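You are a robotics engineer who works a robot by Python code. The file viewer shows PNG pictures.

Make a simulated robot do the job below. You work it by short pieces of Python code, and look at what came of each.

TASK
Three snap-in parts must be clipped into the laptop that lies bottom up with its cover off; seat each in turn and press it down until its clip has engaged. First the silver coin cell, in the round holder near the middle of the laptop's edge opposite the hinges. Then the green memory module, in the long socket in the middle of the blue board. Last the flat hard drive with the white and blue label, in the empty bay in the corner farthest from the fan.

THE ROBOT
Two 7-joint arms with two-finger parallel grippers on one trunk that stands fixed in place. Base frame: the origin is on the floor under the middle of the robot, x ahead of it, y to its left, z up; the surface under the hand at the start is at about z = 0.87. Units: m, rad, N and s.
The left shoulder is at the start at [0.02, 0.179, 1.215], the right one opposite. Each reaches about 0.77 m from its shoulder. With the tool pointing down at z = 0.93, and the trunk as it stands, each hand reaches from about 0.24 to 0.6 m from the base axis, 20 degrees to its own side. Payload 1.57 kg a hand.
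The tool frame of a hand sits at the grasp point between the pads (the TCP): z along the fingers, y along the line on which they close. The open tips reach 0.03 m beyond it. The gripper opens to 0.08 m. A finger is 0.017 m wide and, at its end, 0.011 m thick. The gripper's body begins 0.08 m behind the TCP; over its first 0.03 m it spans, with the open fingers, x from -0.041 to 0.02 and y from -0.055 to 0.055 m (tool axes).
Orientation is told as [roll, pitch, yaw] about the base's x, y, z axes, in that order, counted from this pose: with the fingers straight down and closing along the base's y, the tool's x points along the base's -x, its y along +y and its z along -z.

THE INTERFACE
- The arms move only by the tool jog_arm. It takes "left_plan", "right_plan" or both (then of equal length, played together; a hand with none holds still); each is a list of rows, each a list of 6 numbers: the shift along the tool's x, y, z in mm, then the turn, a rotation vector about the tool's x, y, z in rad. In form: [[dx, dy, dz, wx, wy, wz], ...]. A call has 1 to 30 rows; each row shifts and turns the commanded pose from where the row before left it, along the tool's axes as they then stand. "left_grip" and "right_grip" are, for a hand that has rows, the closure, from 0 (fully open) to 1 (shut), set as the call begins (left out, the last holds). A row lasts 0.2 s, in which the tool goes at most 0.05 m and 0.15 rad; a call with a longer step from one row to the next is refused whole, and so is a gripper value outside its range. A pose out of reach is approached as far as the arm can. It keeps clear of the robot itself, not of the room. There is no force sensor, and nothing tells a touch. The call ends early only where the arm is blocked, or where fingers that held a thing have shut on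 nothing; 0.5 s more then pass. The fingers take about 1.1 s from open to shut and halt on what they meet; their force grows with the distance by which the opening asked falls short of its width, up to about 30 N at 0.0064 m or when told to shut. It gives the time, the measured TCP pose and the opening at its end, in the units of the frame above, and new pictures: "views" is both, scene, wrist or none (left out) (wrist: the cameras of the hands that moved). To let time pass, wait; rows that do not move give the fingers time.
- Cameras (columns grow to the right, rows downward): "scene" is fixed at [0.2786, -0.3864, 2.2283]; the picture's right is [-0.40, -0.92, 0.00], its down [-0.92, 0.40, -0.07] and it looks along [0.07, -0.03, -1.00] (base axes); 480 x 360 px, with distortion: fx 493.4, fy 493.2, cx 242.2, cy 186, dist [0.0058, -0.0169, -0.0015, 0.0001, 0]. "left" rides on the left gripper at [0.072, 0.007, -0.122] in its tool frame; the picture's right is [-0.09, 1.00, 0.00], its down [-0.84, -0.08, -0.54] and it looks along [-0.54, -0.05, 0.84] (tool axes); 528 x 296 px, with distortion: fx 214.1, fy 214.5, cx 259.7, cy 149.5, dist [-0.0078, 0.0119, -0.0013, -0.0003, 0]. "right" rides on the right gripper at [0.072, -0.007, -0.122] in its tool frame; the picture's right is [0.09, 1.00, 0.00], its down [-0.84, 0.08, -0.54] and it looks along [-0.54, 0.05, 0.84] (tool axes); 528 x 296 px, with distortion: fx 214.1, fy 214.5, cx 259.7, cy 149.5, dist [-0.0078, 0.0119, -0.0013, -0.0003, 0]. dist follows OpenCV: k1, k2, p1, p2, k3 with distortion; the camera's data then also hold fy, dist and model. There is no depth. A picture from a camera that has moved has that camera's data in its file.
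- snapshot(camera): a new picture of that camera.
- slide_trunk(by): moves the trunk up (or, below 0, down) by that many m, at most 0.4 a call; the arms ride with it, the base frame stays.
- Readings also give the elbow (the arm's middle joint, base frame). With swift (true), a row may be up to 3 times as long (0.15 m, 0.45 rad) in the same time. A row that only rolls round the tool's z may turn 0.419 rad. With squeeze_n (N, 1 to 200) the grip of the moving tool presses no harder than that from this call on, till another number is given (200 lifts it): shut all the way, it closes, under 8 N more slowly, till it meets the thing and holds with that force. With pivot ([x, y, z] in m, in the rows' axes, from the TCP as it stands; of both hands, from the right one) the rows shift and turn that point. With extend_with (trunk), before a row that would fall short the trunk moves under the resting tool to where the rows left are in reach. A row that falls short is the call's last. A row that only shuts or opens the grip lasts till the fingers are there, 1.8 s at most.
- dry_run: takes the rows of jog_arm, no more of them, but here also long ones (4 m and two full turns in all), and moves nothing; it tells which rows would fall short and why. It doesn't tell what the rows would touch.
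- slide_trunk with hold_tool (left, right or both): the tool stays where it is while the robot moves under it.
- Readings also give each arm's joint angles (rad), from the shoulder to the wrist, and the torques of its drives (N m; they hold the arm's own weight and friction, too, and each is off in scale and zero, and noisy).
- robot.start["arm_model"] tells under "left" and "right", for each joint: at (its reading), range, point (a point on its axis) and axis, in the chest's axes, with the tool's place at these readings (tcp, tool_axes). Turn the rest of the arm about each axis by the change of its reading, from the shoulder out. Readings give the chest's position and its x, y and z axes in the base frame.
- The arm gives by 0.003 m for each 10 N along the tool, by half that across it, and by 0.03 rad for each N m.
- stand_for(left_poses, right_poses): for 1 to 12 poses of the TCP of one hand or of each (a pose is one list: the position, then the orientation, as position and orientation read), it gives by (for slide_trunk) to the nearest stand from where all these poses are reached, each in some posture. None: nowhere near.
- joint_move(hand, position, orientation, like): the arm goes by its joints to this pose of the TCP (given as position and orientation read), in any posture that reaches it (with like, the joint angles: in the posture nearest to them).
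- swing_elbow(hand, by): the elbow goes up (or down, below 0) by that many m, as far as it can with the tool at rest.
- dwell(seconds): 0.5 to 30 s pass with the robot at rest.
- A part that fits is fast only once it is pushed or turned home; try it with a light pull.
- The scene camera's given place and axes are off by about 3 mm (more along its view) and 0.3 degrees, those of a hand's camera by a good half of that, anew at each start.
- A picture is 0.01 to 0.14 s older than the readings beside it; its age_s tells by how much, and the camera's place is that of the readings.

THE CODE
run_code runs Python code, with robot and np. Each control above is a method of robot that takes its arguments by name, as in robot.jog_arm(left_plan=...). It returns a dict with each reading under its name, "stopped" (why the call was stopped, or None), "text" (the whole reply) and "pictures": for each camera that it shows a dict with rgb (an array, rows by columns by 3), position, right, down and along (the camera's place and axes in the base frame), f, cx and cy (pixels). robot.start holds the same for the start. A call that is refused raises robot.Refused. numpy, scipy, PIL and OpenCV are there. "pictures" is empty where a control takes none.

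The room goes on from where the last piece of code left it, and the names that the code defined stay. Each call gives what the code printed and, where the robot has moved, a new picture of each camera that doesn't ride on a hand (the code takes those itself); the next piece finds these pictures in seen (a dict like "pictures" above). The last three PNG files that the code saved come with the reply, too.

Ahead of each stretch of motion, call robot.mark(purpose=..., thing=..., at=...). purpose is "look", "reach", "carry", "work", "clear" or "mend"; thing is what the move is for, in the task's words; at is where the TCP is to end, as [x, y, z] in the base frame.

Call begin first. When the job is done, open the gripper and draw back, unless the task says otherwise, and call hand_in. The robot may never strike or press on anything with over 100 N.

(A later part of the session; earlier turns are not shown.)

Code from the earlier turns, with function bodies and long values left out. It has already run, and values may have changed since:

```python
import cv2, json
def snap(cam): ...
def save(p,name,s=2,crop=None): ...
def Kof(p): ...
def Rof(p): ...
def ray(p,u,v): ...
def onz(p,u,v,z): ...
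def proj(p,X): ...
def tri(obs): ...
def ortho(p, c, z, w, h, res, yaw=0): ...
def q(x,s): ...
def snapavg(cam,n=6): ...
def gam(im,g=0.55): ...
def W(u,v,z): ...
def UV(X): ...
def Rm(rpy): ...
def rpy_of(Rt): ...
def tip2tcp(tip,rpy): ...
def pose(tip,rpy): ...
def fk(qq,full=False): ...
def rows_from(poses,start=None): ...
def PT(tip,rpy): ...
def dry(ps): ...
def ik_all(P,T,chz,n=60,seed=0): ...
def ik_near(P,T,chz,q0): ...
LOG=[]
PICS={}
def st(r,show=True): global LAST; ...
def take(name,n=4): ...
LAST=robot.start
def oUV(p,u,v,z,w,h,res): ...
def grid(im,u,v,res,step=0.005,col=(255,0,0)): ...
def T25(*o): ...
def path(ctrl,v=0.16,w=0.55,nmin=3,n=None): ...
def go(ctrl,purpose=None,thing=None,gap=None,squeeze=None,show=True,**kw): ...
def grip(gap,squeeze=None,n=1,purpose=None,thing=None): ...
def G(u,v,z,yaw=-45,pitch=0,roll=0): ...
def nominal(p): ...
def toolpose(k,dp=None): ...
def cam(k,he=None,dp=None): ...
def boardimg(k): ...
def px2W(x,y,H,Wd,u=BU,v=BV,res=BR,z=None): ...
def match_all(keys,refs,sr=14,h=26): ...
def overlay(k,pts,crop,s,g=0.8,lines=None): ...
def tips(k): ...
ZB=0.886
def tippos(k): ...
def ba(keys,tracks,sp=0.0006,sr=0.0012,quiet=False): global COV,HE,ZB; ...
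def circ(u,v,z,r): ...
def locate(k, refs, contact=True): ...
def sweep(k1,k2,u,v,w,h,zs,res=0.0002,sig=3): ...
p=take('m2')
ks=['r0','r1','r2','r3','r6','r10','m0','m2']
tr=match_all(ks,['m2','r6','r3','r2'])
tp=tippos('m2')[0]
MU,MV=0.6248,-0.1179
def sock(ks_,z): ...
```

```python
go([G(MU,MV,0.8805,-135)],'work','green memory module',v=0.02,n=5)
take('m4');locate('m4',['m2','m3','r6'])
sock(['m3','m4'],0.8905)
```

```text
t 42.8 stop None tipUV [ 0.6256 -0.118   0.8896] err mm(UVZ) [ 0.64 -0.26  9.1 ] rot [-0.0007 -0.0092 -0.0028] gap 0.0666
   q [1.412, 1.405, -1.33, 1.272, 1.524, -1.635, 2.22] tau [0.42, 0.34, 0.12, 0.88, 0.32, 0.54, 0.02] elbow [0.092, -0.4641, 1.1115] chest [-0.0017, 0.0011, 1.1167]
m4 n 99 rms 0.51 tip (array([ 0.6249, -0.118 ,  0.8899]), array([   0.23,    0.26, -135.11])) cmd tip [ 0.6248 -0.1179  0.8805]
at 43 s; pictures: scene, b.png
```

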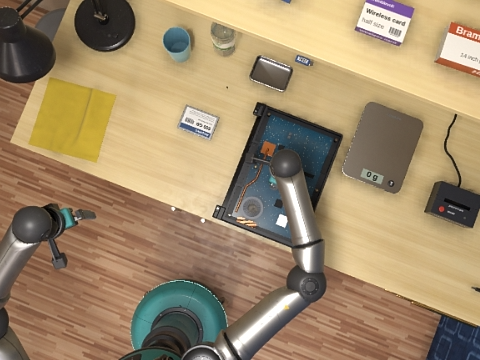

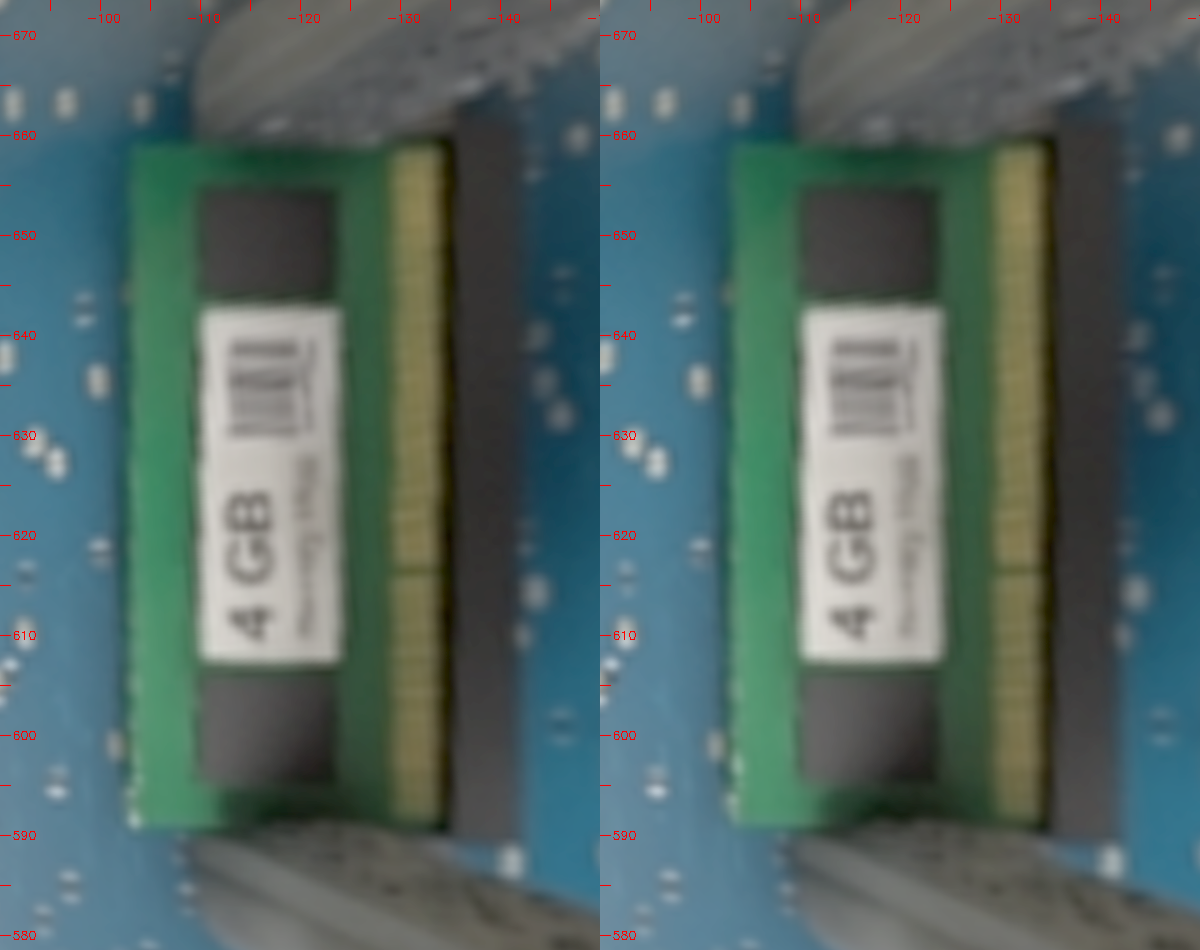

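```python
go([G(MU,MV,0.8897,-135)],'work','green memory module',v=0.03,n=3)
grip(0.0,squeeze=2)
r=go([G(MU,MV,0.899,-135)],'work','green memory module',gap=0.063,v=0.02,n=5)
take('m5');locate('m5',['m2','m3','r6'])
sock(['m4','m5'],0.8905)
```

```text
t 43.6 stop None tipUV [ 0.6257 -0.1182  0.8898] err mm(UVZ) [ 0.85 -0.47  0.1 ] rot [ 0.0021 -0.005  -0.0038] gap 0.0666
   q [1.412, 1.407, -1.326, 1.276, 1.522, -1.642, 2.224] tau [7.2, 2.46, 3.6, 0.96, 0.08, 0.06, -0.03] elbow [0.092, -0.4641, 1.1115] chest [-0.0005, 0.0005, 1.1161]
t 44.2 stop None tipUV [ 0.6257 -0.1182  0.8896] err mm(UVZ) [ 0.92 -0.4  -0.1 ] rot [ 0.0014 -0.0028 -0.0018] gap 0.0673
   q [1.414, 1.401, -1.326, 1.271, 1.522, -1.646, 2.22] tau [6.33, 2.76, 3.5, 0.66, 0.06, 0.22, -0.01] elbow [0.0986, -0.4633, 1.1089] chest [-0.0005, 0.0005, 1.1162]
t 45.7 stop None tipUV [ 0.6261 -0.1176  0.9002] err mm(UVZ) [1.34 0.17 1.2 ] rot [ 0.0028 -0.0014 -0.0018] gap 0.0673
   q [1.429, 1.398, -1.312, 1.269, 1.515, -1.676, 2.222] tau [8.26, 1.62, 3.93, 0.83, -0.04, 0.1, -0.05] elbow [0.0959, -0.4621, 1.1107] chest [-0.0003, 0.0004, 1.1162]
m5 n 92 rms 0.59 tip (array([ 0.6249, -0.1178,  0.8985]), array([  -0.06,    0.12, -135.11])) cmd tip [ 0.6248 -0.1179  0.899 ]
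at 46 s; pictures: scene, b.png
```

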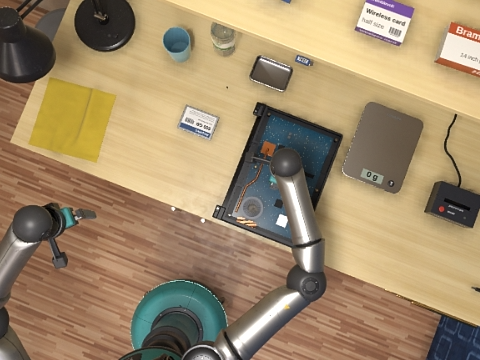

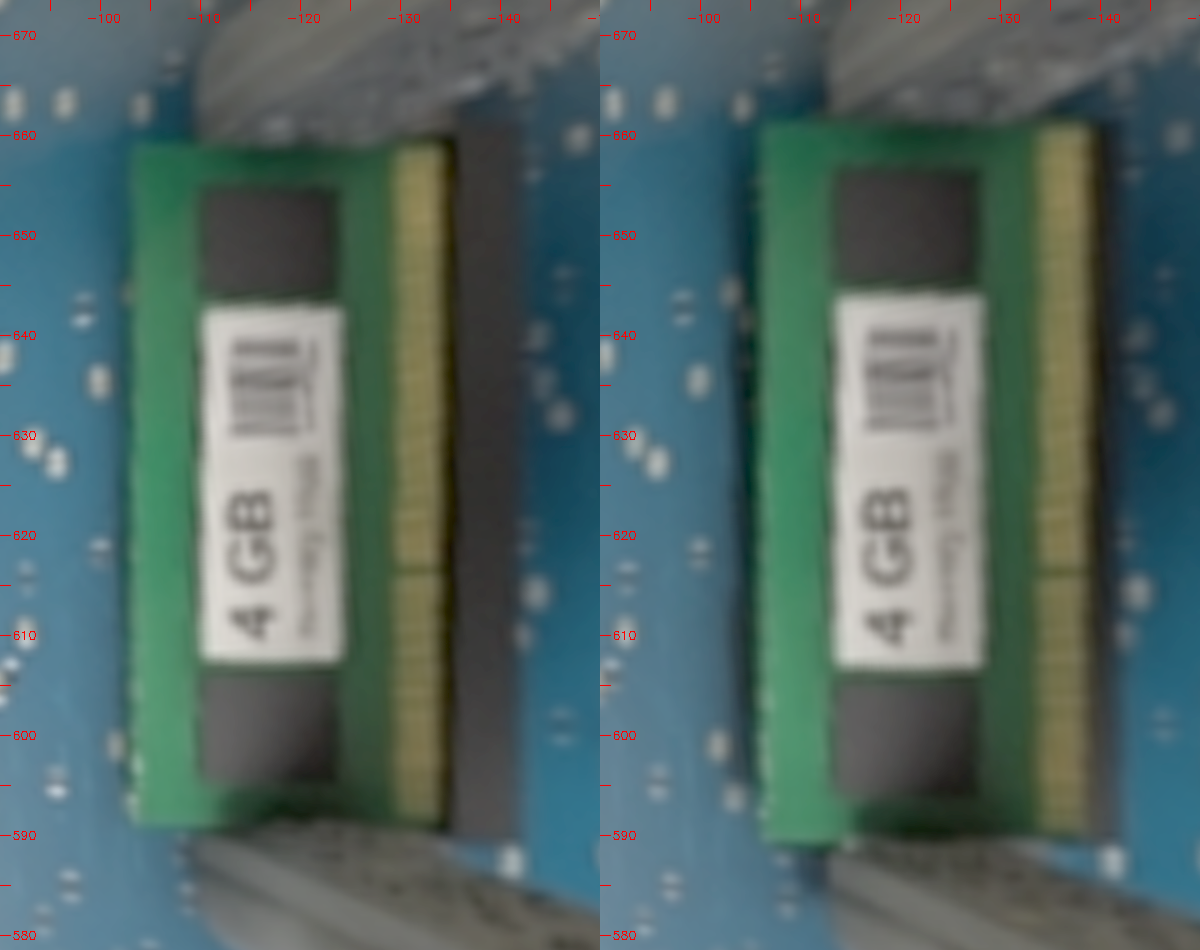

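```python
MU,MV=0.6250,-0.1181
go([G(MU,MV,0.8892,-135)],'mend','green memory module',v=0.03,n=4)
grip(0.073,squeeze=200,purpose='work',thing='green memory module')
go([G(MU,MV,0.899,-135)],'work','green memory module',v=0.03,n=3)
take('m6');locate('m6',['m2','m3','r6'])
sock(['m4','m6'],0.8905)
```

```text
t 46.7 stop None tipUV [ 0.6253 -0.1177  0.891 ] err mm(UVZ) [0.29 0.23 1.8 ] rot [ 0.0042 -0.0028 -0.0018] gap 0.0674
   q [1.408, 1.4, -1.319, 1.265, 1.522, -1.649, 2.218] tau [6.35, 1.75, 3.32, 0.63, -0.05, 0.29, 0.01] elbow [0.0989, -0.4619, 1.1107] chest [-0.0004, 0.0006, 1.1163]
t 47.3 stop None tipUV [ 0.6247 -0.1179  0.8879] err mm(UVZ) [-0.27  0.08 -1.3 ] rot [ 0.0028 -0.0014 -0.0018] gap 0.0736
   q [1.405, 1.401, -1.321, 1.269, 1.522, -1.644, 2.222] tau [8.49, 2.81, 4.25, 0.67, -0.04, 0.07, -0.05] elbow [0.0944, -0.4601, 1.1106] chest [-0.0004, 0.0005, 1.1162]
t 48.2 stop None tipUV [ 0.6247 -0.1188  0.8987] err mm(UVZ) [-0.27 -0.76 -0.3 ] rot [ 0.0028 -0.0014 -0.0018] gap 0.0736
   q [1.422, 1.4, -1.307, 1.267, 1.515, -1.674, 2.22] tau [8.26, 1.84, 3.89, 0.53, 0.04, 0.12, -0.05] elbow [0.0979, -0.4603, 1.1128] chest [-0.0003, 0.0004, 1.1162]
m6 n 92 rms 0.59 tip (array([ 0.6251, -0.1184,  0.8977]), array([  -0.08,    0.12, -135.16])) cmd tip [ 0.625  -0.1181  0.899 ]
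at 48 s; pictures: scene, b.png
```

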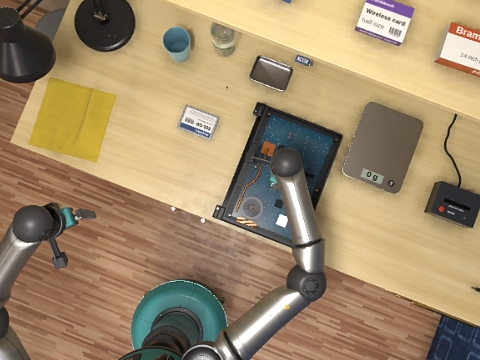

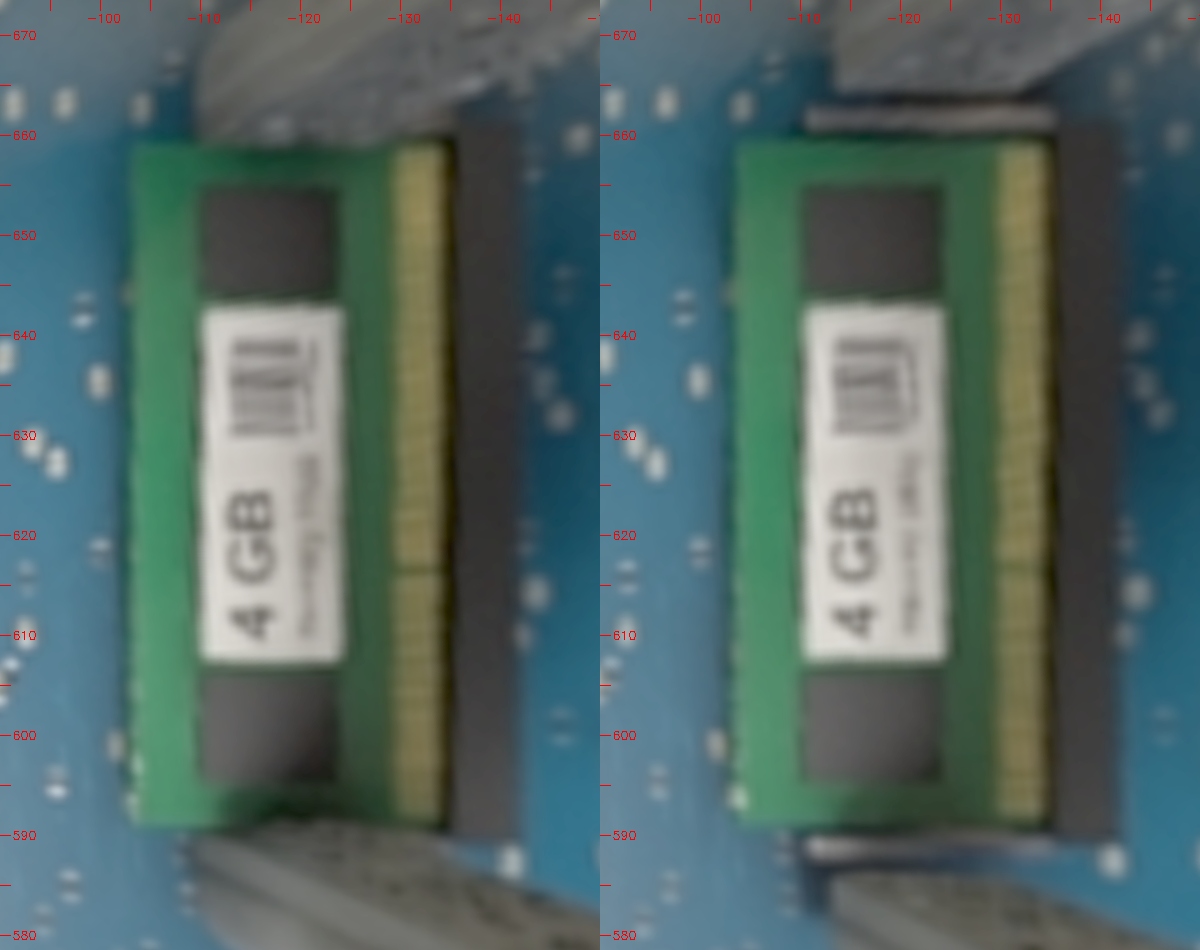

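```python
grip(0.0,purpose='work',thing='green memory module')
go([G(MU,MV,0.8805,-135)],'work','green memory module',v=0.02,n=7)
take('m7');locate('m7',['m2','m3','r6'])
go([G(MU,MV,0.899,-135)],'work','green memory module',v=0.04,n=4)
grip(0.073)
take('m8');locate('m8',['m2','m3','r6'])
sock(['m6','m7','m8'],0.8905)
```

```text
t 49.6 stop None tipUV [ 0.6246 -0.1178  0.898 ] err mm(UVZ) [-0.41  0.23 -1.  ] rot [ 0.0014 -0.0028 -0.0018] gap 0.0
   q [1.422, 1.398, -1.306, 1.271, 1.515, -1.676, 2.224] tau [7.89, 2.52, 3.86, 0.59, -0.01, 0.16, 0.0] elbow [0.0941, -0.4623, 1.113] chest [-0.0003, 0.0004, 1.1162]
t 51.2 stop None tipUV [ 0.624  -0.1158  0.8938] err mm(UVZ) [-1.19  1.99 13.3 ] rot [ 0.0028 -0.0113 -0.0038] gap 0.0
   q [1.401, 1.401, -1.306, 1.271, 1.518, -1.646, 2.222] tau [-1.67, 0.36, -1.33, 0.2, 0.13, 0.66, -0.04] elbow [0.0941, -0.4614, 1.1114] chest [-0.0018, 0.0017, 1.116]
m7 n 96 rms 0.65 tip (array([ 0.625 , -0.1171,  0.8933]), array([   0.42,    0.48, -135.19])) cmd tip [ 0.625  -0.1181  0.8805]
t 52.3 stop None tipUV [ 0.6249 -0.1186  0.8986] err mm(UVZ) [-0.06 -0.55 -0.4 ] rot [ 0.0028 -0.0014 -0.0038] gap 0.0
   q [1.414, 1.398, -1.293, 1.267, 1.511, -1.677, 2.22] tau [8.34, 2.94, 3.8, 0.48, -0.03, 0.08, -0.05] elbow [0.0935, -0.4644, 1.1118] chest [-0.0002, 0.0019, 1.1147]
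t 53.7 stop None tipUV [ 0.6251 -0.1181  0.8984] err mm(UVZ) [ 0.15 -0.06 -0.6 ] rot [ 0.0028 -0.0014 -0.0038] gap 0.0727
   q [1.414, 1.398, -1.293, 1.271, 1.511, -1.677, 2.224] tau [7.95, 2.66, 3.98, 0.64, 0.02, 0.18, 0.0] elbow [0.0978, -0.4597, 1.1138] chest [-0.0002, 0.0018, 1.1148]
m8 n 93 rms 0.56 tip (array([ 0.625 , -0.1172,  0.8989]), array([   0.01,    0.14, -135.15])) cmd tip [ 0.625  -0.1181  0.899 ]
at 54 s; pictures: scene, b.png
```

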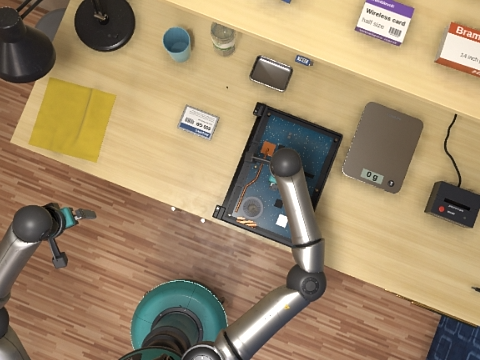

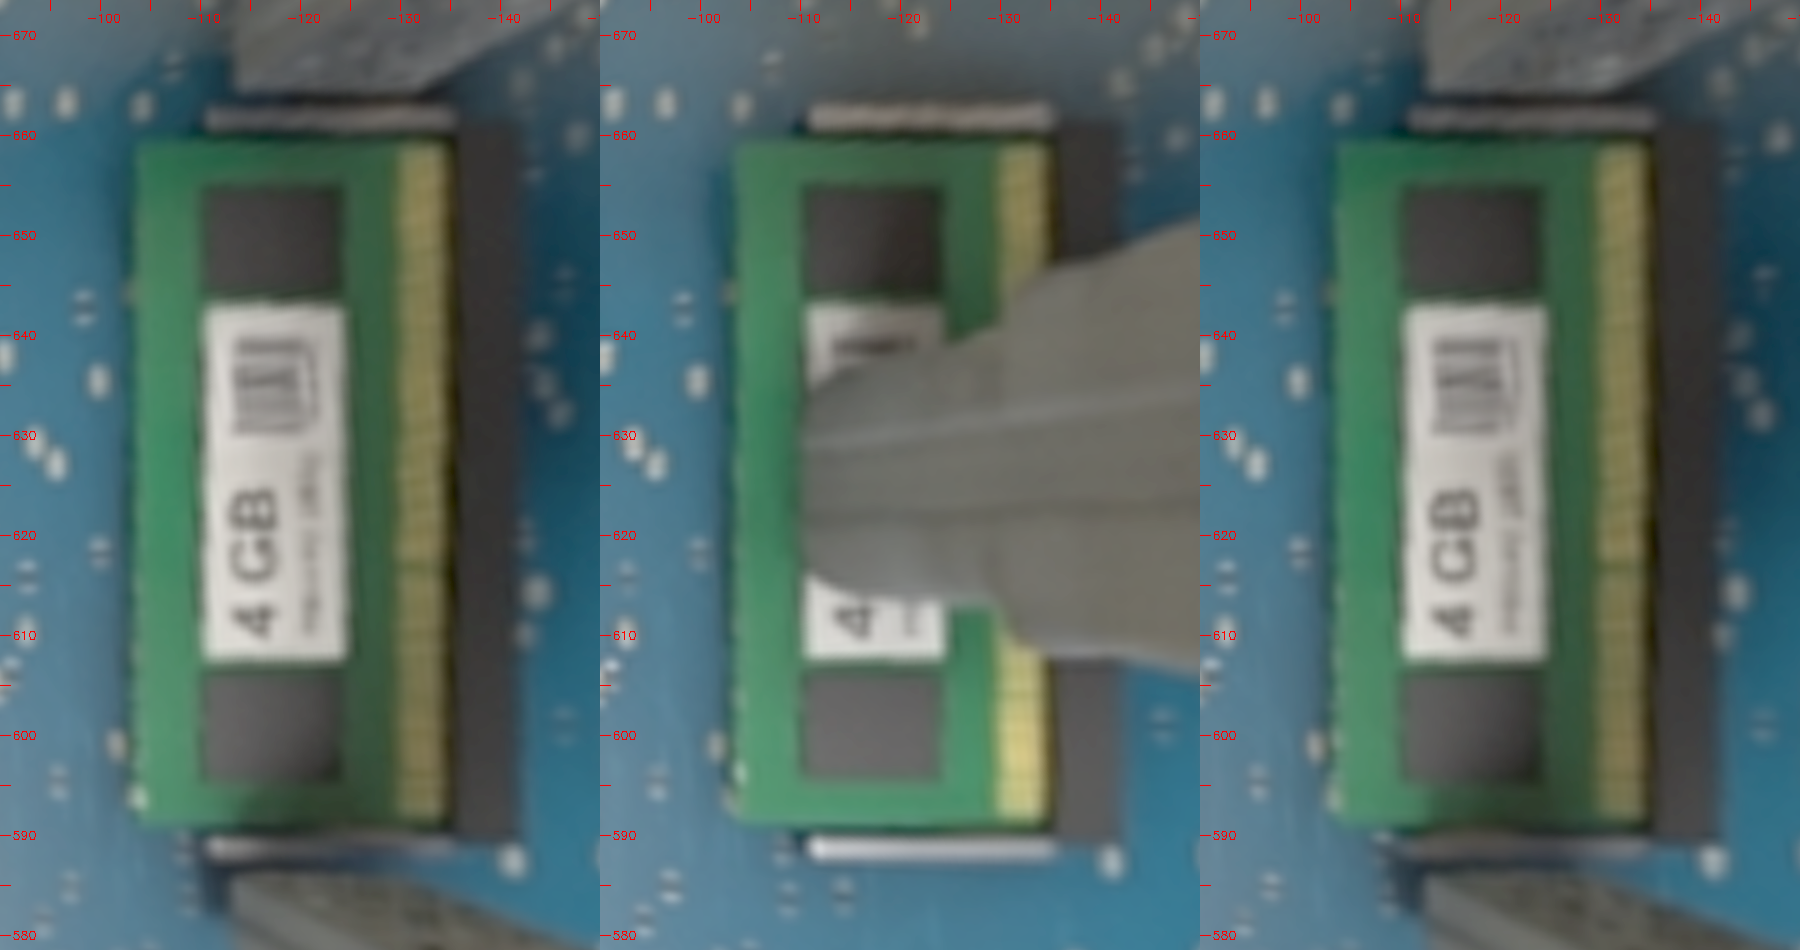

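```python
go([G(MU+.0001,MV-.0003,0.8897,-135)],'work','green memory module',v=0.03,n=3)
grip(0.063,squeeze=2)
take('m9');locate('m9',['m2','m3','r6'])
print(LAST['right_finger_gap'])
if LAST['right_finger_gap']<0.0682:
    r=go([G(MU+.0001,MV-.0003,0.898,-135)],'work','green memory module',v=0.02,n=5)
    take('m10');locate('m10',['m2','m3','r6'])
    sock(['m8','m9','m10'],0.8905)
```

```text
t 54.6 stop None tipUV [ 0.6256 -0.117   0.8899] err mm(UVZ) [0.55 1.3  0.2 ] rot [ 0.0028 -0.0014 -0.0038] gap 0.0727
   q [1.391, 1.4, -1.3, 1.269, 1.517, -1.649, 2.222] tau [7.48, 3.25, 3.91, 0.51, 0.04, 0.22, -0.07] elbow [0.0983, -0.4624, 1.1132] chest [-0.0002, 0.0018, 1.1148]
t 55.9 stop None tipUV [ 0.6253 -0.117   0.8898] err mm(UVZ) [0.27 1.3  0.1 ] rot [ 0.0028 -0.0014 -0.0038] gap 0.0674
   q [1.391, 1.401, -1.3, 1.271, 1.517, -1.649, 2.222] tau [7.7, 3.5, 3.98, 0.48, -0.02, 0.21, -0.06] elbow [0.0983, -0.4624, 1.1132] chest [-0.0002, 0.0018, 1.1148]
m9 n 94 rms 0.59 tip (array([ 0.6251, -0.118 ,  0.8893]), array([  -0.06,    0.12, -135.17])) cmd tip [ 0.6251 -0.1184  0.8897]
0.0674
t 57.1 stop None tipUV [ 0.6246 -0.1182  0.8958] err mm(UVZ) [-0.51  0.1  -2.2 ] rot [ 0.0028 -0.0014 -0.0048] gap 0.0674
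   q [1.405, 1.4, -1.288, 1.269, 1.511, -1.674, 2.222] tau [8.48, 2.36, 3.89, 0.33, -0.02, 0.11, -0.1] elbow [0.0983, -0.4605, 1.1107] chest [-0.0002, 0.0019, 1.1148]
m10 n 92 rms 0.59 tip (array([ 0.6249, -0.1183,  0.897 ]), array([  -0.04,    0.12, -135.18])) cmd tip [ 0.6251 -0.1184  0.898 ]
at 57 s; pictures: scene, b.png
```

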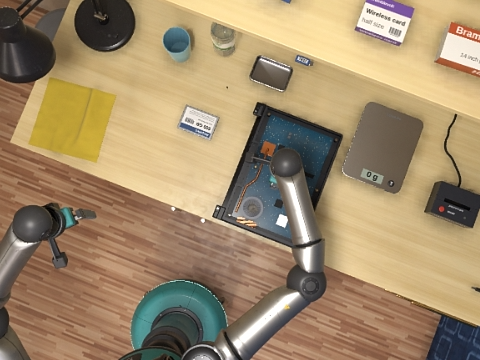

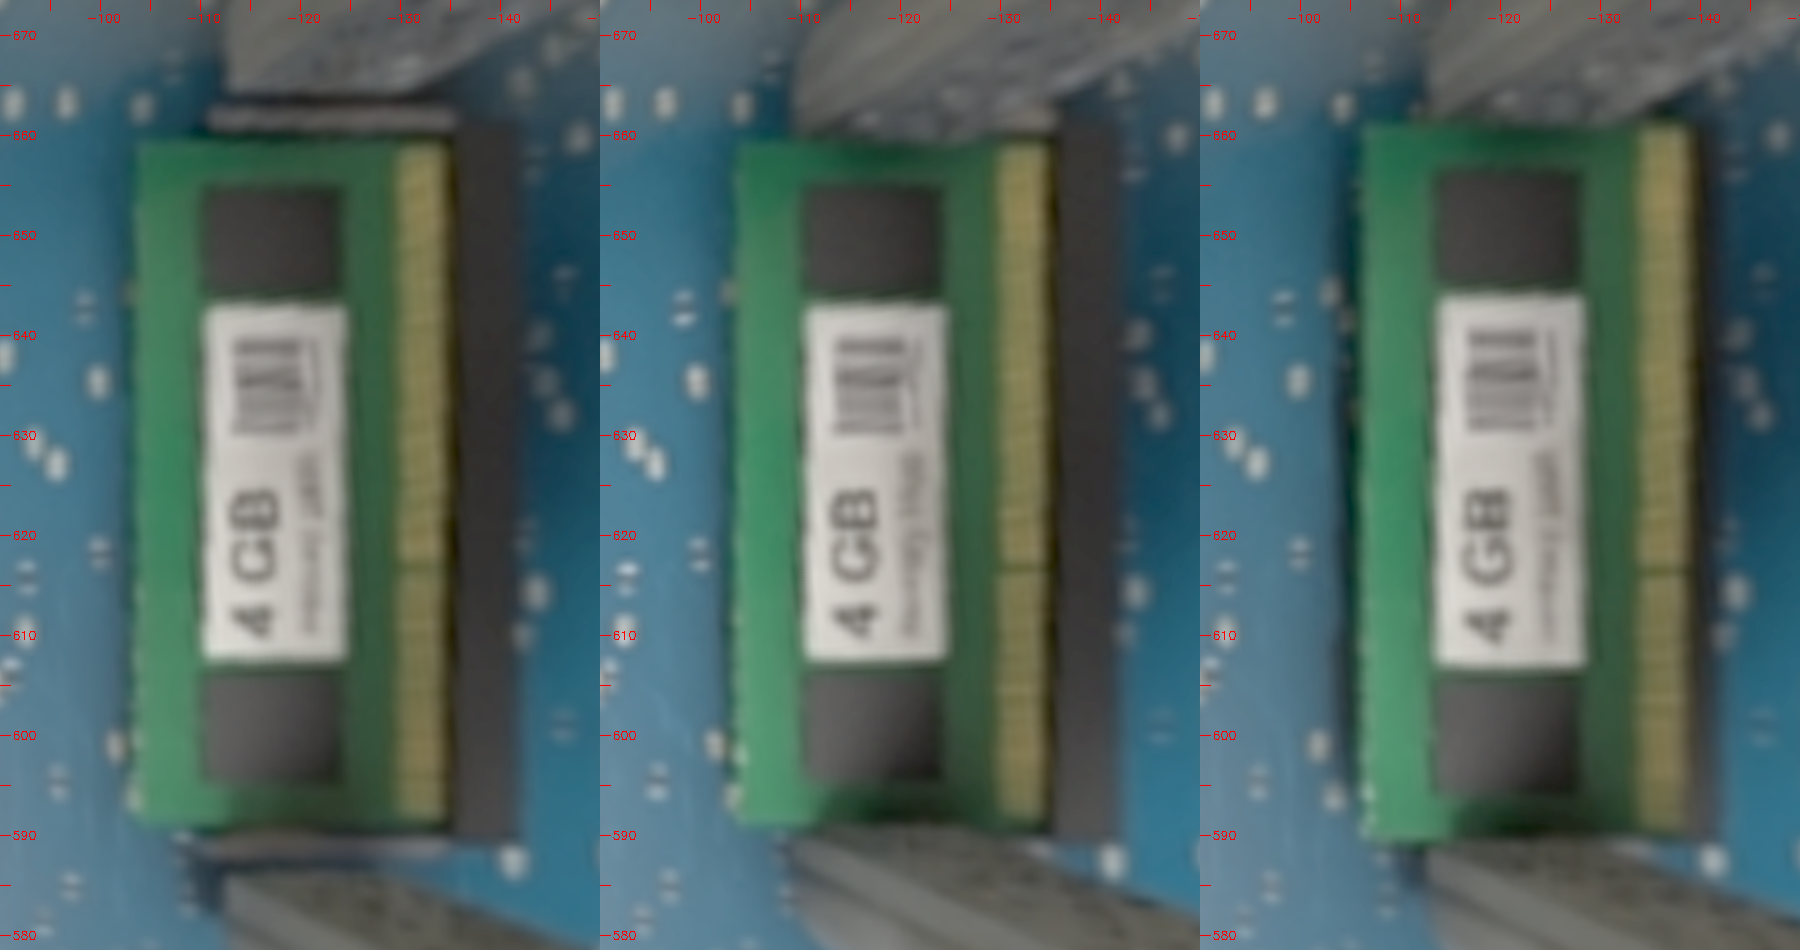

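```python
def force(tau,tau0,qq):
    p,t,pts,ax=fk(qq,True);tip=p+0.03*t[:,2]
    J=np.cross(ax,tip-pts);w=1/np.array([.6,.6,.25,.25,.04,.06,.04])
    F=np.linalg.lstsq(J*w[:,None],(np.array(tau)-tau0)*w,rcond=None)[0]
    return np.round(UV(F),1),np.round(np.array(tau)-tau0-J@F,2)
byt={l[0]:l for l in LOG}
t0c=np.mean([byt[t][7] for t in (19.6,22.5,23.3,26.9,27.6,31.0)],0);t0m=np.mean([byt[t][7] for t in (45.7,48.2,49.6,52.3,53.7,54.6)],0)
for t in (15.2,16.4,24.3,25.6,28.4,29.8): l=byt[t];print(t,round((l[3]-l[1])[2]*1000,1),force(l[7],t0c,l[6]))
for t in (41.7,42.8,46.7,51.2): l=byt[t];print(t,round((l[3]-l[1])[2]*1000,1),force(l[7],t0m,l[6]))
def shift(k1,k2,u,v,z,w,h,res=0.0001):
    a,b=[cv2.GaussianBlur(oUV(cam(k),u,v,z,w,h,res).astype(np.float32).mean(2),(0,0),3) for k in (k1,k2)]
    cc_,M=cv2.findTransformECC(a,b,np.eye(2,3,dtype=np.float32),cv2.MOTION_EUCLIDEAN,(3,200,1e-7))
    c=np.array([a.shape[1]/2,a.shape[0]/2]);dd=M[:,:2]@c+M[:,2]-c
    return 'dU %.2f dV %.2f mm, turn %.2f deg, cc %.3f'%(-dd[1]*res*1000,-dd[0]*res*1000,-np.rad2deg(np.arctan2(M[1,0],M[0,0])),cc_)
for a,b in (('m3','m4'),('m4','m6'),('m6','m8'),('m8','m9')): print(a,b,shift(a,b,0.625,-0.116,0.893,0.02,0.05))
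```

```text
15.2 0.5 (array([ 0.4,  0.2, -1.5]), array([ 0.11,  0.49, -0.01,  0.09,  0.  ,  0.01,  0.06]))
16.4 6.4 (array([  0.9,   1.7, -12. ]), array([-1.11,  0.01,  0.16,  0.3 , -0.01, -0.  ,  0.05]))
24.3 3.5 (array([-1.4,  0.4, -6.1]), array([-1.25,  0.35,  0.18,  0.16, -0.  ,  0.01,  0.1 ]))
25.6 11.8 (array([  0.7,   2.4, -19.4]), array([-1.69, -0.91,  0.25, -0.15, -0.  , -0.01,  0.01]))
28.4 0.8 (array([ 0. ,  0.1, -0.5]), array([-0.52,  1.24,  0.07,  0.37, -0.  ,  0.01,  0.01]))
29.8 1.0 (array([ 0.1,  0.4, -1.8]), array([-0.76,  0.67,  0.11,  0.26, -0.  ,  0.01,  0.01]))
41.7 1.3 (array([-0.3,  0.4, -4.5]), array([-1.14, -0.63,  0.27, -0.19, -0.  , -0.01, -0.  ]))
42.8 9.1 (array([  0.6,   2.2, -17. ]), array([-2.3 , -0.09,  0.49,  0.12, -0.01, -0.01,  0.06]))
46.7 1.8 (array([ 0.6,  0.2, -3.2]), array([-0.75, -0.43,  0.17,  0.11, -0.01, -0.01,  0.05]))
51.2 13.3 (array([  1.5,   1.9, -22.7]), array([-2.53,  0.14,  0.55, -0.24,  0.01,  0.  , -0.  ]))
m3 m4 dU 0.05 dV -0.17 mm, turn -0.06 deg, cc 0.999
m4 m6 dU 0.17 dV -0.36 mm, turn 0.16 deg, cc 0.993
m6 m8 dU -0.01 dV -0.02 mm, turn -0.14 deg, cc 0.997
m8 m9 dU 0.00 dV 0.04 mm, turn -0.06 deg, cc 0.991
at 57 s; pictures: none, as the robot has not moved
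```

```python
go([G(MU,-0.1187,0.915,-135)],'mend','green memory module',gap=0.0,squeeze=10,v=0.05,n=4)
go([G(MU+.0002,-0.1187,0.8888,-135)],'mend','green memory module',v=0.04,n=6)
grip(0.073,squeeze=200,purpose='work',thing='green memory module')
go([G(MU,-0.1187,0.899,-135)],'work','green memory module',v=0.03,n=3)
take('m11');locate('m11',['m2','m3','r6']);print(shift('m8','m11',0.625,-0.116,0.893,0.02,0.05))
grip(0.0)
r=go([G(MU,-0.1189,0.8745,-135)],'work','green memory module',v=0.02,n=8)
print(force(r['right_joint torques'],t0m,r['right_joint angles']))
if not r['stopped']:
    r=st(robot.dwell(seconds=0.8));print(force(r['right_joint torques'],t0m,r['right_joint angles']))
take('m12');locate('m12',['m2','m3','r6'])
sock(['m8','m11','m12'],0.8905)
```

```text
t 58.2 stop None tipUV [ 0.6249 -0.1193  0.9151] err mm(UVZ) [-0.06 -0.66  0.1 ] rot [ 0.0042 -0.     -0.0048] gap 0.0671
   q [1.438, 1.393, -1.264, 1.26, 1.497, -1.73, 2.217] tau [8.08, 2.07, 3.93, 0.4, -0.02, 0.13, -0.05] elbow [0.1011, -0.4585, 1.114] chest [-0.0002, 0.0018, 1.1148]
t 59.6 stop None tipUV [ 0.6251 -0.1175  0.8904] err mm(UVZ) [-0.05  1.11  1.6 ] rot [ 0.0028 -0.0014 -0.0048] gap 0.0671
   q [1.377, 1.4, -1.283, 1.269, 1.513, -1.653, 2.22] tau [5.56, 3.39, 2.85, 0.9, 0.14, 0.0, -0.05] elbow [0.0976, -0.4625, 1.1083] chest [-0.0004, 0.002, 1.1149]
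t 60.2 stop None tipUV [ 0.625  -0.1179  0.8884] err mm(UVZ) [-0.12  0.75 -0.4 ] rot [ 0.0042 -0.     -0.0048] gap 0.0731
   q [1.374, 1.401, -1.285, 1.272, 1.515, -1.648, 2.224] tau [7.98, 3.71, 4.02, 0.73, 0.0, 0.13, -0.03] elbow [0.0976, -0.4625, 1.1083] chest [-0.0003, 0.0019, 1.1148]
t 61.3 stop None tipUV [ 0.6245 -0.1176  0.898 ] err mm(UVZ) [-0.48  1.04 -1.  ] rot [ 0.0028 -0.0014 -0.0048] gap 0.0731
   q [1.393, 1.401, -1.269, 1.272, 1.508, -1.679, 2.222] tau [8.19, 2.4, 4.02, 0.25, 0.0, 0.09, -0.08] elbow [0.0942, -0.4616, 1.1116] chest [-0.0002, 0.0018, 1.1148]
m11 n 91 rms 0.67 tip (array([ 0.6248, -0.1185,  0.8983]), array([   0.02,    0.17, -135.19])) cmd tip [ 0.625  -0.1187  0.899 ]
dU 0.02 dV -0.00 mm, turn 0.18 deg, cc 0.994
t 62.4 stop None tipUV [ 0.6247 -0.1175  0.8981] err mm(UVZ) [-0.27  1.11 -0.9 ] rot [ 0.0028 -0.0014 -0.0048] gap 0.0
   q [1.393, 1.4, -1.269, 1.271, 1.508, -1.679, 2.222] tau [7.89, 2.9, 3.93, 0.61, 0.03, 0.17, -0.02] elbow [0.0942, -0.4616, 1.1116] chest [-0.0002, 0.0018, 1.1148]
t 64.1 stop None tipUV [ 0.624  -0.1181  0.8926] err mm(UVZ) [-1.4   0.46 18.1 ] rot [-0.0029 -0.0184 -0.0049] gap 0.0
   q [1.367, 1.407, -1.267, 1.274, 1.511, -1.644, 2.222] tau [-5.26, -1.47, -3.42, 0.73, 0.5, 0.83, 0.03] elbow [0.0928, -0.4624, 1.1086] chest [-0.0022, 0.0027, 1.117]
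(array([  1.4,   3.7, -31.6]), array([-3.38,  0.15,  0.7 ,  0.06, -0.  , -0.  ,  0.07]))
t 64.9 stop None tipUV [ 0.624  -0.1181  0.8926] err mm(UVZ) [-1.4   0.46 18.1 ] rot [-0.0029 -0.0184 -0.0049] gap 0.0
   q [1.367, 1.407, -1.265, 1.274, 1.51, -1.644, 2.222] tau [-4.84, -1.83, -3.53, 0.53, 0.42, 0.73, 0.01] elbow [0.0928, -0.4624, 1.1086] chest [-0.0022, 0.0027, 1.1168]
(array([  1.3,   3.3, -31.4]), array([-2.92, -0.46,  0.64, -0.03, -0.  , -0.01,  0.05]))
m12 n 100 rms 0.7 tip (array([ 0.625 , -0.1182,  0.8932]), array([   0.83,    0.56, -135.29])) cmd tip [ 0.625  -0.1189  0.8745]
at 65 s; pictures: scene, b.png
```

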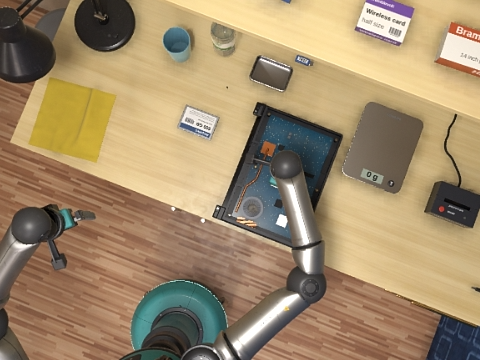

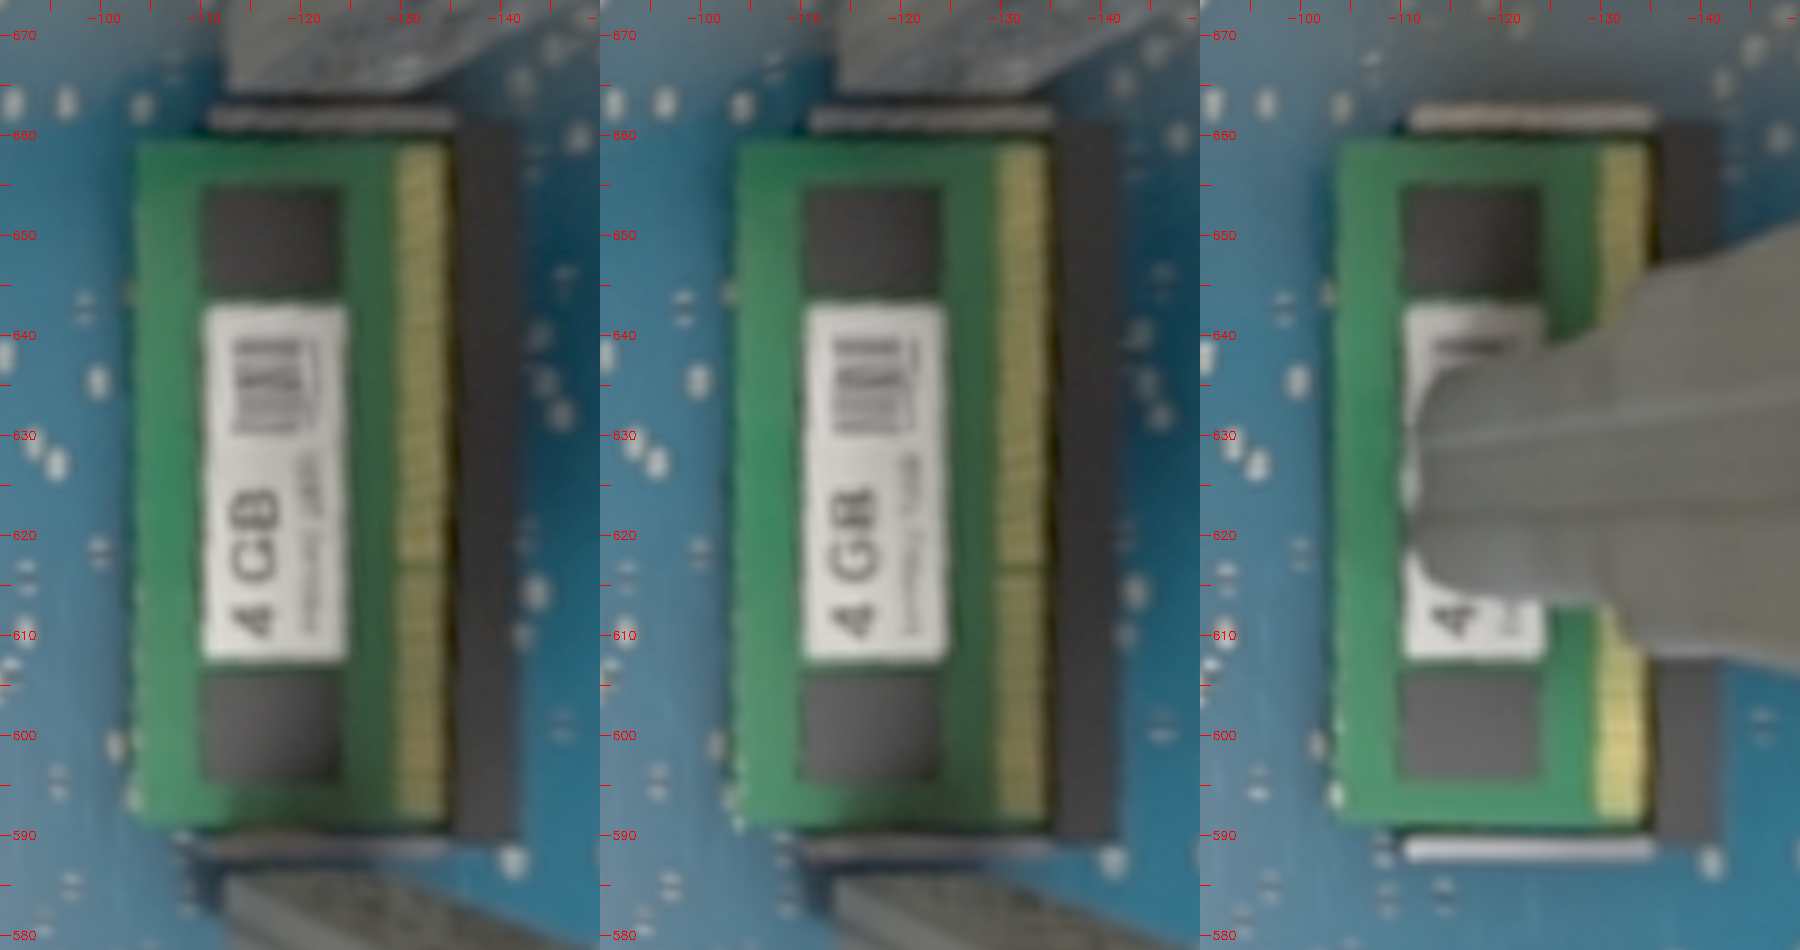

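```python
go([G(MU+.0011,-0.1185,0.899,-135)],'work','green memory module',v=0.04,n=4)
grip(0.075)
take('m13');locate('m13',['m2','m3','r6']);print(shift('m11','m13',0.625,-0.116,0.893,0.02,0.05))
go([G(MU+.0011,-0.1185,0.8905,-135)],'work','green memory module',v=0.03,n=3)
grip(0.063,squeeze=1.5)
take('m14');locate('m14',['m2','m3','r6']);print(shift('m11','m14',0.625,-0.116,0.893,0.02,0.05))
sock(['m11','m13','m14'],0.8905)
```

```text
t 66.0 stop None tipUV [ 0.6255 -0.118   0.8995] err mm(UVZ) [-0.52  0.34  0.5 ] rot [ 0.0042 -0.0028 -0.0028] gap 0.0
   q [1.384, 1.395, -1.253, 1.262, 1.503, -1.684, 2.218] tau [7.98, 2.68, 3.67, 0.21, 0.0, 0.18, -0.07] elbow [0.1009, -0.4609, 1.1101] chest [0.0007, -0.0003, 1.1155]
t 67.4 stop None tipUV [ 0.6258 -0.1178  0.8997] err mm(UVZ) [-0.31  0.55  0.7 ] rot [ 0.0028 -0.0042 -0.0028] gap 0.0745
   q [1.382, 1.395, -1.251, 1.262, 1.501, -1.684, 2.218] tau [7.88, 3.08, 3.87, 0.3, 0.0, 0.18, -0.05] elbow [0.1009, -0.4609, 1.1101] chest [0.0007, -0.0004, 1.1156]
m13 n 89 rms 0.66 tip (array([ 0.6264, -0.1177,  0.8992]), array([   0.06,    0.19, -135.18])) cmd tip [ 0.6261 -0.1185  0.899 ]
dU -0.03 dV -0.00 mm, turn -0.15 deg, cc 0.994
t 68.3 stop None tipUV [ 0.6267 -0.1174  0.891 ] err mm(UVZ) [0.54 0.98 0.5 ] rot [ 0.0028 -0.0042 -0.0028] gap 0.0745
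   q [1.361, 1.396, -1.258, 1.262, 1.508, -1.656, 2.215] tau [7.49, 3.67, 3.78, 0.51, 0.05, 0.14, -0.07] elbow [0.0965, -0.4631, 1.1083] chest [0.0007, -0.0004, 1.1156]
t 73.5 stop None tipUV [ 0.6246 -0.1192  0.8892] err mm(UVZ) [-1.44 -0.86 -1.3 ] rot [ 0.0057 -0.0028 -0.0038] gap 0.0679
   q [1.36, 1.396, -1.26, 1.262, 1.51, -1.658, 2.217] tau [8.34, 3.53, 4.31, 0.32, -0.28, 0.56, -0.04] elbow [0.0965, -0.4631, 1.1083] chest [0.0005, -0.0002, 1.1156]
m14 n 100 rms 0.62 tip (array([ 0.6254, -0.1186,  0.8899]), array([  -0.17,    0.19, -135.17])) cmd tip [ 0.6261 -0.1185  0.8905]
dU -0.00 dV 0.04 mm, turn -0.09 deg, cc 0.991
at 74 s; pictures: scene, b.png
```

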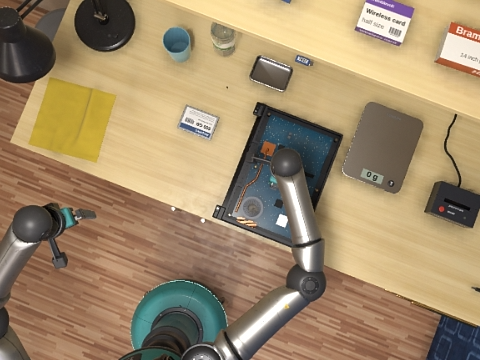

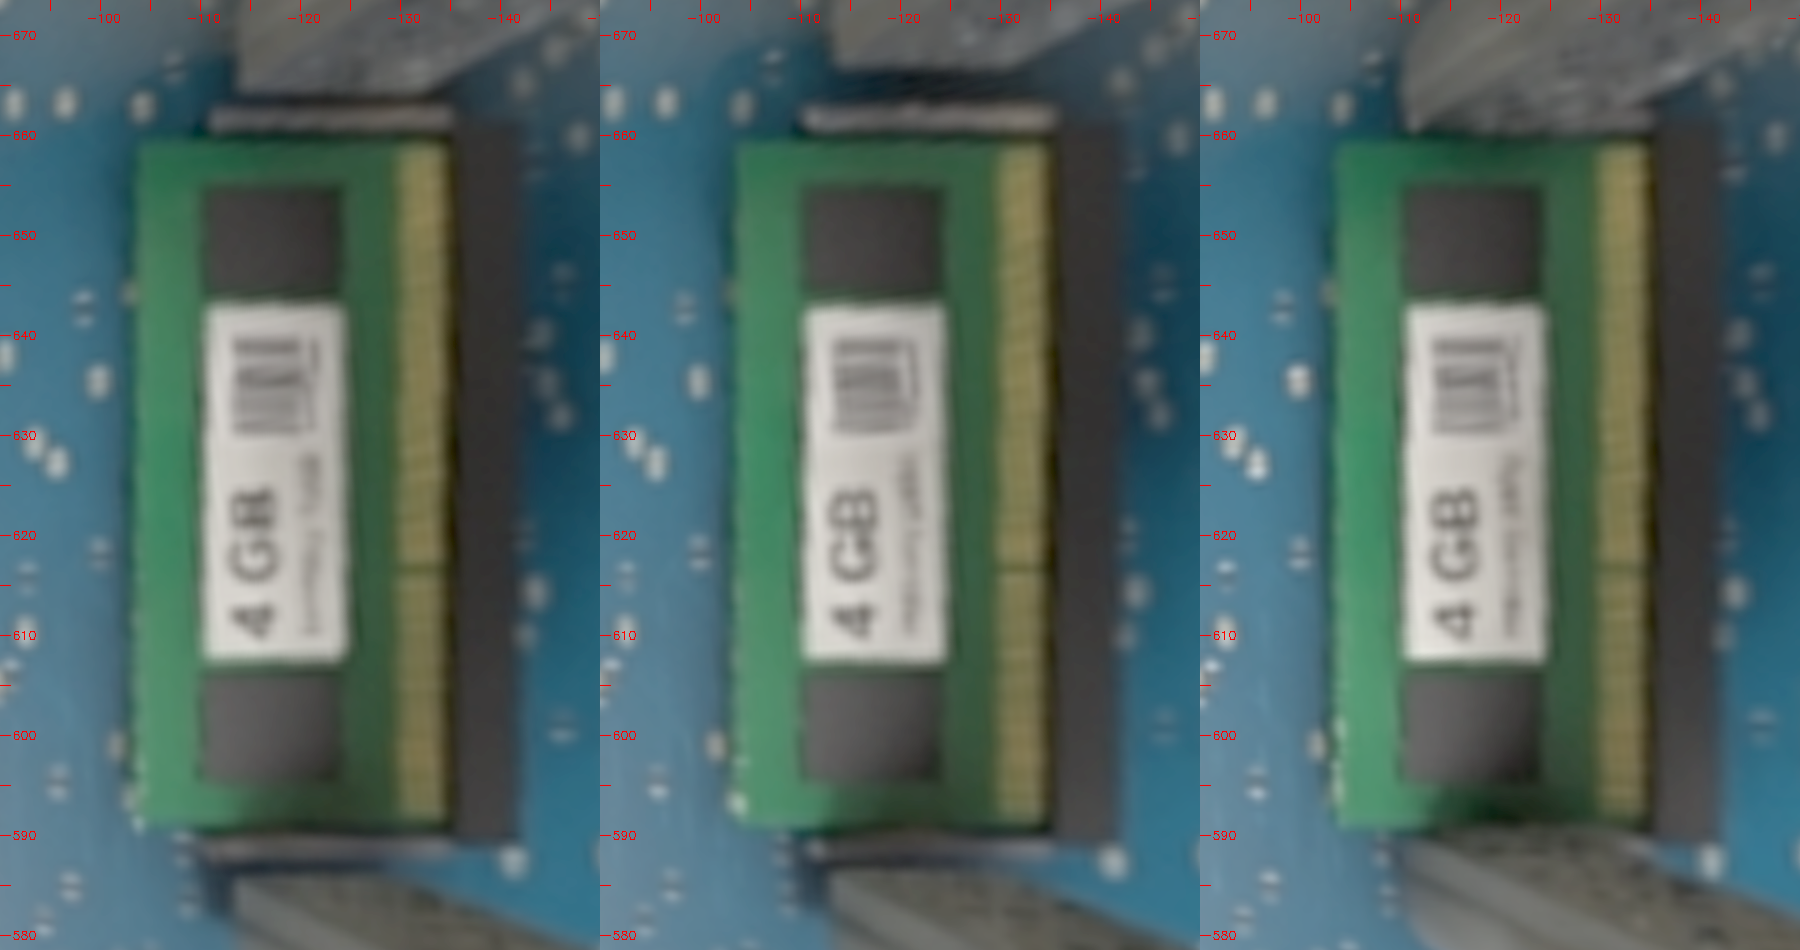

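```python
go([G(MU+.0001,-0.1184,0.8905,-135)],'work','green memory module',gap=0.063,squeeze=2,n=1)
for i,z in enumerate((0.8922,0.894,0.898)):
    r=go([G(MU+.0001,-0.1184,z,-135)],'work','green memory module',n=2)
    k='m%d'%(15+i);take(k);locate(k,['m2','m3','r6']);s=shift('m13',k,0.625,-0.116,0.893,0.02,0.05);print(s,force(r['right_joint torques'],t0m,r['right_joint angles']))
    if r['stopped'] or r['right_finger_gap']<0.066: break
sock(['m14','m15',k],0.8905)
```

```text
t 74.4 stop None tipUV [ 0.6243 -0.1192  0.8893] err mm(UVZ) [-0.72 -0.82 -1.2 ] rot [ 0.0028  0.0014 -0.0038] gap 0.067
   q [1.36, 1.396, -1.26, 1.267, 1.504, -1.66, 2.222] tau [8.23, 2.9, 4.29, 0.29, -0.21, 0.6, -0.05] elbow [0.0965, -0.4631, 1.1083] chest [0.0005, -0.0002, 1.1156]
t 74.9 stop None tipUV [ 0.6243 -0.1193  0.8894] err mm(UVZ) [-0.8  -0.89 -2.8 ] rot [ 0.0014 -0.     -0.0038] gap 0.0673
   q [1.36, 1.4, -1.258, 1.272, 1.504, -1.66, 2.224] tau [9.85, 3.42, 4.95, 0.41, -0.11, 0.05, -0.05] elbow [0.0967, -0.4604, 1.1065] chest [0.0008, -0.0006, 1.1156]
m15 n 100 rms 0.55 tip (array([ 0.6251, -0.1186,  0.8899]), array([   0.01,   -0.1 , -135.2 ])) cmd tip [ 0.6251 -0.1184  0.8922]
dU 0.01 dV 0.05 mm, turn 0.08 deg, cc 0.990 (array([-0. , -0.6,  4.6]), array([ 0.39,  0.29, -0.09, -0.14,  0.01,  0.01, -0.01]))
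t 75.7 stop None tipUV [ 0.6251 -0.1174  0.894 ] err mm(UVZ) [-0.02  1.02  0.  ] rot [-0.0014  0.0014 -0.0028] gap 0.0672
   q [1.367, 1.398, -1.253, 1.274, 1.503, -1.67, 2.227] tau [8.29, 2.64, 3.79, 0.84, -0.06, 0.13, -0.04] elbow [0.0966, -0.4625, 1.1077] chest [0.0006, -0.0002, 1.1157]
m16 n 88 rms 0.67 tip (array([ 0.6249, -0.1179,  0.8936]), array([   0.1 ,   -0.03, -135.23])) cmd tip [ 0.6251 -0.1184  0.894 ]
dU -0.09 dV -0.25 mm, turn 0.11 deg, cc 0.989 (array([ 0.1, -0.2,  0. ]), array([ 0.28,  0.05, -0.08,  0.3 , -0.01, -0.  , -0.  ]))
t 76.5 stop None tipUV [ 0.6248 -0.1183  0.8974] err mm(UVZ) [-0.3   0.17 -0.6 ] rot [-0.0014  0.0014 -0.0028] gap 0.0672
   q [1.374, 1.396, -1.248, 1.271, 1.499, -1.681, 2.224] tau [8.14, 2.34, 3.87, 0.79, -0.03, 0.06, 0.01] elbow [0.0967, -0.4598, 1.1091] chest [0.0007, -0.0004, 1.1156]
m17 n 91 rms 0.56 tip (array([ 0.6252, -0.1184,  0.897 ]), array([   0.07,   -0.05, -135.21])) cmd tip [ 0.6251 -0.1184  0.898 ]
dU 0.27 dV -2.30 mm, turn 0.28 deg, cc 0.965 (array([-0.2, -0.3,  0.3]), array([ 0.1 , -0.29, -0.03,  0.23, -0.01, -0.01,  0.05]))
at 77 s; pictures: scene, b.png
```

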